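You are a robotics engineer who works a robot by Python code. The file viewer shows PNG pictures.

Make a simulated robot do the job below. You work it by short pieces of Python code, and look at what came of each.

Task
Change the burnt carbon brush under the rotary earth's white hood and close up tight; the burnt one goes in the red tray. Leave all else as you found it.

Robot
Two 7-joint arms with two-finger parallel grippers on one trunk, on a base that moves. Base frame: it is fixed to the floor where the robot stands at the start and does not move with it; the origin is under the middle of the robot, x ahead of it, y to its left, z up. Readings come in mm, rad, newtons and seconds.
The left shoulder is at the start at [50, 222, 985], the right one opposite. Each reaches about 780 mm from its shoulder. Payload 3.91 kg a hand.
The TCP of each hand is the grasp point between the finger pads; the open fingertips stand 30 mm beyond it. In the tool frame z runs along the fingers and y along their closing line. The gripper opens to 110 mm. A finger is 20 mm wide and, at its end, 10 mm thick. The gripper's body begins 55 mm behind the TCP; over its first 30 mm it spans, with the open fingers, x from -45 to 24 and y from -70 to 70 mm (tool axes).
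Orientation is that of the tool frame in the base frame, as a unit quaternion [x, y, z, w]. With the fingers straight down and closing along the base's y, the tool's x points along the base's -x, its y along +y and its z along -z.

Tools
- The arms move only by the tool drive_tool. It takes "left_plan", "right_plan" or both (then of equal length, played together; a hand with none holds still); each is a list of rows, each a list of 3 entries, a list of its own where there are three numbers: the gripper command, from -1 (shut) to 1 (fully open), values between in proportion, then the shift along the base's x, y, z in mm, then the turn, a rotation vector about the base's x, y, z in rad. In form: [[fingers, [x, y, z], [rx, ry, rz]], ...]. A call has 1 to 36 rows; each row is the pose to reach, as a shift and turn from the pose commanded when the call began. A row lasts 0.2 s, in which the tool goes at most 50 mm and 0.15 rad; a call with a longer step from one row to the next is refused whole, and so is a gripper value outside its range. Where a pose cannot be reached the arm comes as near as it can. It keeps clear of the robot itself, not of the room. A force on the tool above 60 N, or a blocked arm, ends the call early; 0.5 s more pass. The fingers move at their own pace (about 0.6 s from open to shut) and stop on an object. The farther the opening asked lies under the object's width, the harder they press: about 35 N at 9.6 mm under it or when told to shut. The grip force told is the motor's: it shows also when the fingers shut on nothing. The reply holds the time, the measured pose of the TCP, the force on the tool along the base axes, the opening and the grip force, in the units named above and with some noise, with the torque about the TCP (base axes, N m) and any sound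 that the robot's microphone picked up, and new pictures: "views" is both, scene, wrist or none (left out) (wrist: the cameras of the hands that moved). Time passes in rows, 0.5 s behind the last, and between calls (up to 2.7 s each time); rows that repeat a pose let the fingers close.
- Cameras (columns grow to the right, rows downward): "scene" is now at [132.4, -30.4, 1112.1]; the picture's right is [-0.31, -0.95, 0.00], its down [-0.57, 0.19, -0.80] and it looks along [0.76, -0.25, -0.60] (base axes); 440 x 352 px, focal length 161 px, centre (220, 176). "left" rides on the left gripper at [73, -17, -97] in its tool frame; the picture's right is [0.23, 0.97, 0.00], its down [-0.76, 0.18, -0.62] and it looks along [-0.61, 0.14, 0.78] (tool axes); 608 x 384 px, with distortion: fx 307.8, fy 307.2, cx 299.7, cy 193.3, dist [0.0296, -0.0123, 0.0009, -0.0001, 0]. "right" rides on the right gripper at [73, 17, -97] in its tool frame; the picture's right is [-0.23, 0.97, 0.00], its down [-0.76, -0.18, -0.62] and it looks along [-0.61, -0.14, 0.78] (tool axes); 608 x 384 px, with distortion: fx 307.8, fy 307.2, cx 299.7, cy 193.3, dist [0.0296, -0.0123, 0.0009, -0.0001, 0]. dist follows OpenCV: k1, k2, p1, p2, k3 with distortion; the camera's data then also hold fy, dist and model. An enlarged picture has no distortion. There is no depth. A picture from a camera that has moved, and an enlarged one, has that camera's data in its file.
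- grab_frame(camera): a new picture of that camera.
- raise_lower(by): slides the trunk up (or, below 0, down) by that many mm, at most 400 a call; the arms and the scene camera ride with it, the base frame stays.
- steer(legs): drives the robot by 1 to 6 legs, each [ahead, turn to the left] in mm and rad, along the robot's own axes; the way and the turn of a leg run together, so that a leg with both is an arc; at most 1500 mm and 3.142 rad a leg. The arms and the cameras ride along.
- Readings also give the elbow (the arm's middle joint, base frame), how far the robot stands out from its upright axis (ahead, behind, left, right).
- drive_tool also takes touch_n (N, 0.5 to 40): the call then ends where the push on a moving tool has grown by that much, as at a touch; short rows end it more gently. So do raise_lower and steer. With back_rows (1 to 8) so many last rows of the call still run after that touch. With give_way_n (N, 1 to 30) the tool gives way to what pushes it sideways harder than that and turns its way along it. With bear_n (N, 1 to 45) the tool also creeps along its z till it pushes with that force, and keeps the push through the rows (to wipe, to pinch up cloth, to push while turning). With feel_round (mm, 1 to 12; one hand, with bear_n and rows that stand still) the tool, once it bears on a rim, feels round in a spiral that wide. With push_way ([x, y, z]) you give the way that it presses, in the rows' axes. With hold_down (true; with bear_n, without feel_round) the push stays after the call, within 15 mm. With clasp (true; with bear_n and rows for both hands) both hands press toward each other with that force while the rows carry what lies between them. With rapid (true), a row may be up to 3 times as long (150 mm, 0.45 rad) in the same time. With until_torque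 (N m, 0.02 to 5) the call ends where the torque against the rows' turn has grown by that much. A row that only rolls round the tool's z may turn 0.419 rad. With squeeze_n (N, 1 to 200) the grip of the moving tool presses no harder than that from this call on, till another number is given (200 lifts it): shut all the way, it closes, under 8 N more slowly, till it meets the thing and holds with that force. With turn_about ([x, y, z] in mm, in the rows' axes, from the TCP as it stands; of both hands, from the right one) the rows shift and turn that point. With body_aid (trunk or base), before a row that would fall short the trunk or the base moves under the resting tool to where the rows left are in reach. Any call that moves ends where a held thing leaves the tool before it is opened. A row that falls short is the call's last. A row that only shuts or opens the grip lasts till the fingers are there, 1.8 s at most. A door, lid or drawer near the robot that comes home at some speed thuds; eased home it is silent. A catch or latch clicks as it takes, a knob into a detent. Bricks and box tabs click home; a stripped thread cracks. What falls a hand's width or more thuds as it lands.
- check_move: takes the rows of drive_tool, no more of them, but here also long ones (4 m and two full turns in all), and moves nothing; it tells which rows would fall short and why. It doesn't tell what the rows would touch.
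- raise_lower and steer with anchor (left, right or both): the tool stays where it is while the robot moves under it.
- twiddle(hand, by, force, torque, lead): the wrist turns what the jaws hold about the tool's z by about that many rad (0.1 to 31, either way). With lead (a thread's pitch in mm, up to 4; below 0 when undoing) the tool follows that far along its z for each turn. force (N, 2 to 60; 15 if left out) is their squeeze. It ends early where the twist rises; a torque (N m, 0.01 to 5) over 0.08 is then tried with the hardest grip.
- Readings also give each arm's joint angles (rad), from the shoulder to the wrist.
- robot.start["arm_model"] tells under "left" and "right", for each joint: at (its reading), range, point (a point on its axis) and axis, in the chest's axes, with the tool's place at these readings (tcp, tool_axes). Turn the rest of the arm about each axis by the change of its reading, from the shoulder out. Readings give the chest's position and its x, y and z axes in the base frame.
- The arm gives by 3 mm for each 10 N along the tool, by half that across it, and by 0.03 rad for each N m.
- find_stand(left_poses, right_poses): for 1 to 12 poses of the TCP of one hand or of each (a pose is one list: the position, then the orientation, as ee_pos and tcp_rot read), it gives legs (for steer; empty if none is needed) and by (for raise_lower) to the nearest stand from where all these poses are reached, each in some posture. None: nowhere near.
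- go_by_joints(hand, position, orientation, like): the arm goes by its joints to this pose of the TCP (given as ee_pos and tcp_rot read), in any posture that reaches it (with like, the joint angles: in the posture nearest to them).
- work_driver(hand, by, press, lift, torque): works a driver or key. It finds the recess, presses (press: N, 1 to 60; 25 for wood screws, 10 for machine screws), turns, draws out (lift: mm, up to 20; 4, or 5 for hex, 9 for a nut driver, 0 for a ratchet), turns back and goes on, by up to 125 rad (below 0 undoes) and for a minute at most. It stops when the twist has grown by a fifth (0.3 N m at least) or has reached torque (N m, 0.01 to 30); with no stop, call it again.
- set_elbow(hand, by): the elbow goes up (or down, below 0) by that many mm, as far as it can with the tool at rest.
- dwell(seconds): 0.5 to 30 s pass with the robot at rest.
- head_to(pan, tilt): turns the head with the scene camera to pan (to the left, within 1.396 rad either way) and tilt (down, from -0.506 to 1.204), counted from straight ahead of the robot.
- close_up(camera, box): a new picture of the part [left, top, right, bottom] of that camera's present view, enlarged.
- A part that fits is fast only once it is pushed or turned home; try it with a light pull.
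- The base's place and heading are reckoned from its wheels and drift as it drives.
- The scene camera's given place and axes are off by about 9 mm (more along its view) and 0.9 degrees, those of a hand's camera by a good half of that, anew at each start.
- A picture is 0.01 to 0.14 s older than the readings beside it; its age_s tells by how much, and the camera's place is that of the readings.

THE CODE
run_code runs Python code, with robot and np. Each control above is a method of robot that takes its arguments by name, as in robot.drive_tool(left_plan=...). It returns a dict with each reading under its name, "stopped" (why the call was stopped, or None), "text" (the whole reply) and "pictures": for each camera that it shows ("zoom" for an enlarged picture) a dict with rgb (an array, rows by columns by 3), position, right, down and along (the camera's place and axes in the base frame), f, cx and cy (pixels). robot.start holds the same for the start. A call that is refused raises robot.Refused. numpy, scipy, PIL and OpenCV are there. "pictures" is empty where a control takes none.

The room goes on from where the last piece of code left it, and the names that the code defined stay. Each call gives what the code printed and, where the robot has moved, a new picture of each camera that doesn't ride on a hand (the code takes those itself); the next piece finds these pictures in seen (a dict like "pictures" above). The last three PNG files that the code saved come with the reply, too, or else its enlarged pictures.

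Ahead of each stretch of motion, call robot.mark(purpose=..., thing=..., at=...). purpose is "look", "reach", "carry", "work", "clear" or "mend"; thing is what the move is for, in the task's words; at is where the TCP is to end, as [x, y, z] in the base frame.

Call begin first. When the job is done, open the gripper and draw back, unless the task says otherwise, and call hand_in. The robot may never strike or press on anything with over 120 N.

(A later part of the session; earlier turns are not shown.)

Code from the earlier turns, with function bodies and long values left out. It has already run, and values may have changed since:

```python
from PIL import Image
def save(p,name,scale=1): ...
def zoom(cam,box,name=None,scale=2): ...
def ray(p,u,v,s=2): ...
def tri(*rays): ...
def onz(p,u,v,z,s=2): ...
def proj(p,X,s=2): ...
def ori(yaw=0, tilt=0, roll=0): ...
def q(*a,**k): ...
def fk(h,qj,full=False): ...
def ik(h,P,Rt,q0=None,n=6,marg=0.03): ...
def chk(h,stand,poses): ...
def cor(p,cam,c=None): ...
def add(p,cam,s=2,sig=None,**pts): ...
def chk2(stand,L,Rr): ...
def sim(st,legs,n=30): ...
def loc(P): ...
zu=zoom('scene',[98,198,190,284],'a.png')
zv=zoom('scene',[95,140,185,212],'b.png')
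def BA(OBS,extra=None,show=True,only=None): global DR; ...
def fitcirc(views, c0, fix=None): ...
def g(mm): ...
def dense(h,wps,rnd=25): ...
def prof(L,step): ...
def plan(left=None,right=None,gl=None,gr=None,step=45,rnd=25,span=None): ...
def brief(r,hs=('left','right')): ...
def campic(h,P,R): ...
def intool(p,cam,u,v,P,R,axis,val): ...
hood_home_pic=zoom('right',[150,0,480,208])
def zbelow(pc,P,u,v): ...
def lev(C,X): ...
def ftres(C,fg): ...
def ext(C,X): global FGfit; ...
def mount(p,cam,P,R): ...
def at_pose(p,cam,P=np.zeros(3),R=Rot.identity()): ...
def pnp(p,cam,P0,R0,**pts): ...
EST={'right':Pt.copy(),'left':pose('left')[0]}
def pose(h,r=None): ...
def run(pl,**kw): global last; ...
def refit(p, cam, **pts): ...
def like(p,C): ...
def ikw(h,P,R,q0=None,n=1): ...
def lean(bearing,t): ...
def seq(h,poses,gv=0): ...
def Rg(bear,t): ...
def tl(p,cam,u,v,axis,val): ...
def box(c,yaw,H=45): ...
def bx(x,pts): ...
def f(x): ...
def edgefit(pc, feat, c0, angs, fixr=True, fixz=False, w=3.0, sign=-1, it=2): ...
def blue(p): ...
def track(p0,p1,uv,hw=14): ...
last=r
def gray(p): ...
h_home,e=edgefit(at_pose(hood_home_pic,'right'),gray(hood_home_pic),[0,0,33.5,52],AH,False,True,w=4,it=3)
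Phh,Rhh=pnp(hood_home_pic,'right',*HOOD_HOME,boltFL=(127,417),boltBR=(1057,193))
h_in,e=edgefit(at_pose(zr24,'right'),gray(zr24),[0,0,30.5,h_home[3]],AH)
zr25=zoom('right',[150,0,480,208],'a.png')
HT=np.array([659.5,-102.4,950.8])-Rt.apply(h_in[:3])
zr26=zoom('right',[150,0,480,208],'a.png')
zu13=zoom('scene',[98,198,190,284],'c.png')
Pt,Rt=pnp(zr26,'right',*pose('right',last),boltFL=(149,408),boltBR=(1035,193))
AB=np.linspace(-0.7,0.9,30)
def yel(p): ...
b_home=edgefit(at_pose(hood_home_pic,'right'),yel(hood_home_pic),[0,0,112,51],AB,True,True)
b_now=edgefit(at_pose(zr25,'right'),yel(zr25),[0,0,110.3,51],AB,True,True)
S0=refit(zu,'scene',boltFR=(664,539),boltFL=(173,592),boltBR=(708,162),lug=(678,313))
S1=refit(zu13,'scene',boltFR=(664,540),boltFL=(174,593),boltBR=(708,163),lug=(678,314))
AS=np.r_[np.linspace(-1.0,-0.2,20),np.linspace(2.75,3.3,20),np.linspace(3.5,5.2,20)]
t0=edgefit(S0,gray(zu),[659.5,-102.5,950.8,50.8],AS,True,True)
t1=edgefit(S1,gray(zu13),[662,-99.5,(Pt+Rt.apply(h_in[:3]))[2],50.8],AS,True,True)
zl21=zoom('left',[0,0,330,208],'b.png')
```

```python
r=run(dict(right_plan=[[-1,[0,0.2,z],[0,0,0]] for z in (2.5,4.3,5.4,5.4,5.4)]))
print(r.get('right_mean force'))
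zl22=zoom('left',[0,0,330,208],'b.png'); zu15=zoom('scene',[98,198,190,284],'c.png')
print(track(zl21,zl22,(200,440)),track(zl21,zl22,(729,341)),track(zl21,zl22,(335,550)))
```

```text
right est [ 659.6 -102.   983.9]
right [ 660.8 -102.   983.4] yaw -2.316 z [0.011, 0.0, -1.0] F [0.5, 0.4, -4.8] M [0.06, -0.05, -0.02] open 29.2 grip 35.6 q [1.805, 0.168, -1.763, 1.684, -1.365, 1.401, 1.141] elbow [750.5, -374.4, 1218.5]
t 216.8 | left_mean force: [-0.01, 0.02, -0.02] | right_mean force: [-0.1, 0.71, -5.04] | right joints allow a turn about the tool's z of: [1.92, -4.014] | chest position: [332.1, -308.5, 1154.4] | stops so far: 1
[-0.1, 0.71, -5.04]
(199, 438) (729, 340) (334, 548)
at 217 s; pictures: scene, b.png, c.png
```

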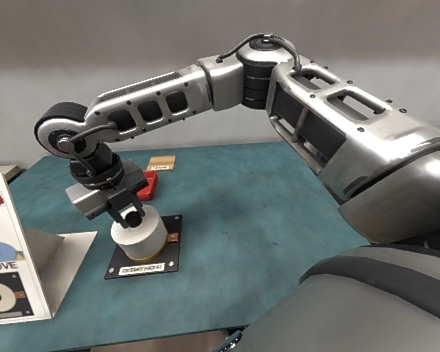

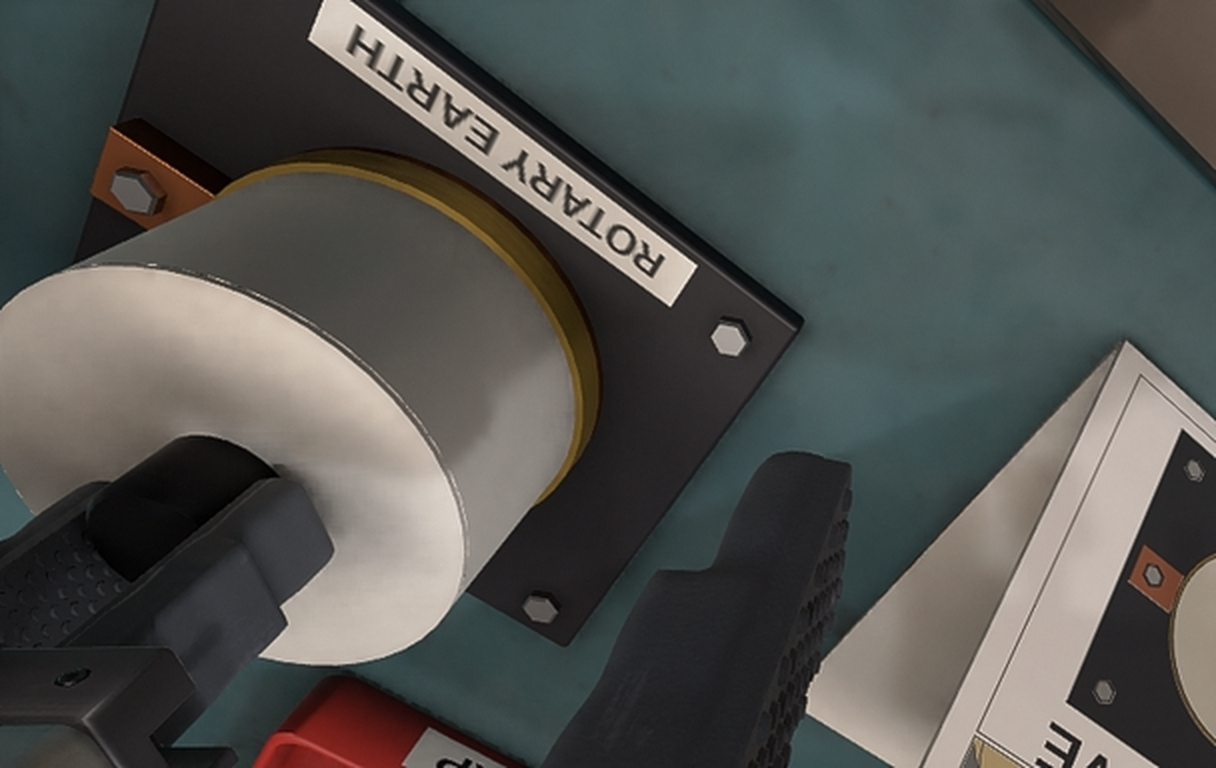

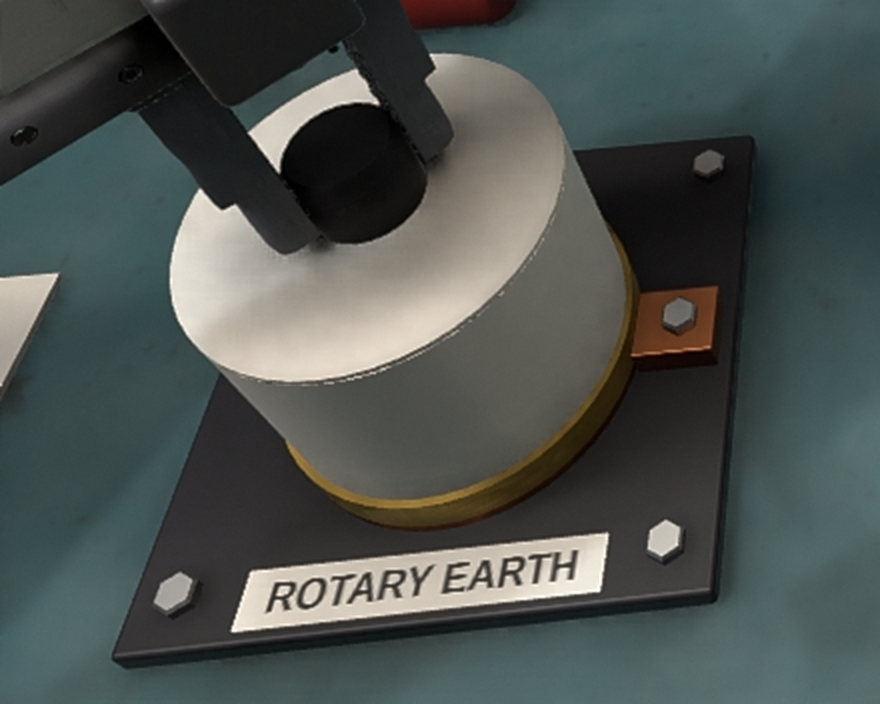

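```python
robot.mark(purpose='clear',thing='white hood',at=[720,-330,1120])
r=run(dict(right_plan=[[g(70),[0,0,-1],[0,0,0]]]))
pl=plan(right=[([659.6,-102,1065],None),([720,-330,1120],None)],gr=1.0)
c=robot.check_move(**pl)['text']; print(c); assert c.startswith('every')
r=run(pl)
zf=zoom('scene',[98,198,190,284]); zg=zoom('scene',[95,140,185,212])
Image.fromarray(np.vstack([np.hstack([zu['rgb'],zf['rgb']]),np.hstack([zv['rgb'],zg['rgb']])])).save('a.png')
```

```text
right est [ 659.6 -102.   982.9]
right [ 660.8 -102.2  984.9] yaw -2.316 z [0.011, 0.0, -1.0] F [-1.0, -0.8, -0.5] M [0.03, -0.01, 0.0] open 70.1 grip 0.0 q [1.806, 0.171, -1.761, 1.688, -1.363, 1.403, 1.141] elbow [752.0, -375.3, 1218.5]
t 217.6 | right joints allow a turn about the tool's z of: [1.92, -4.014] | chest position: [331.8, -308.7, 1154.5] | stops so far: 1
every row is in reach
right est [ 720. -330. 1120.]
right [ 720.  -330.  1122.1] yaw -2.316 z [0.008, 0.001, -1.0] F [0.3, 0.2, 0.5] M [-0.01, -0.02, 0.0] open 110.0 grip 0.0 q [2.068, 0.967, -1.557, 2.114, -1.112, 1.778, 0.862] elbow [734.9, -611.4, 1243.3]
t 219.9 | right joints allow a turn about the tool's z of: [2.269, -3.84] | chest position: [331.9, -308.6, 1154.9] | stops so far: 1
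at 220 s; pictures: scene, a.png
```

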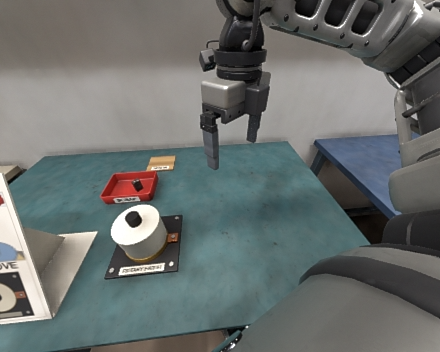

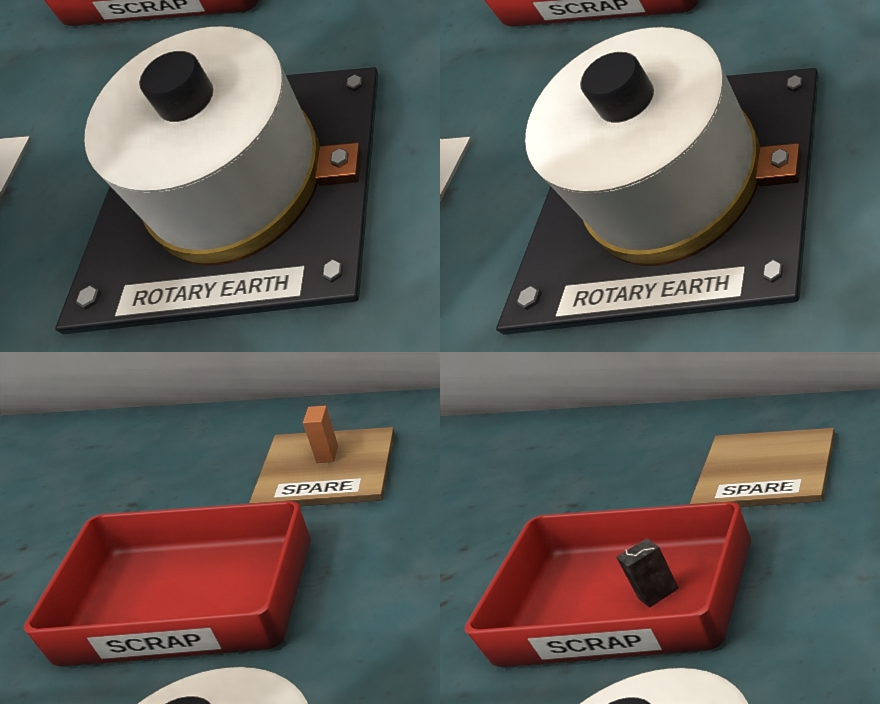

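Request:
hand_in()

```text
Handed in.
```

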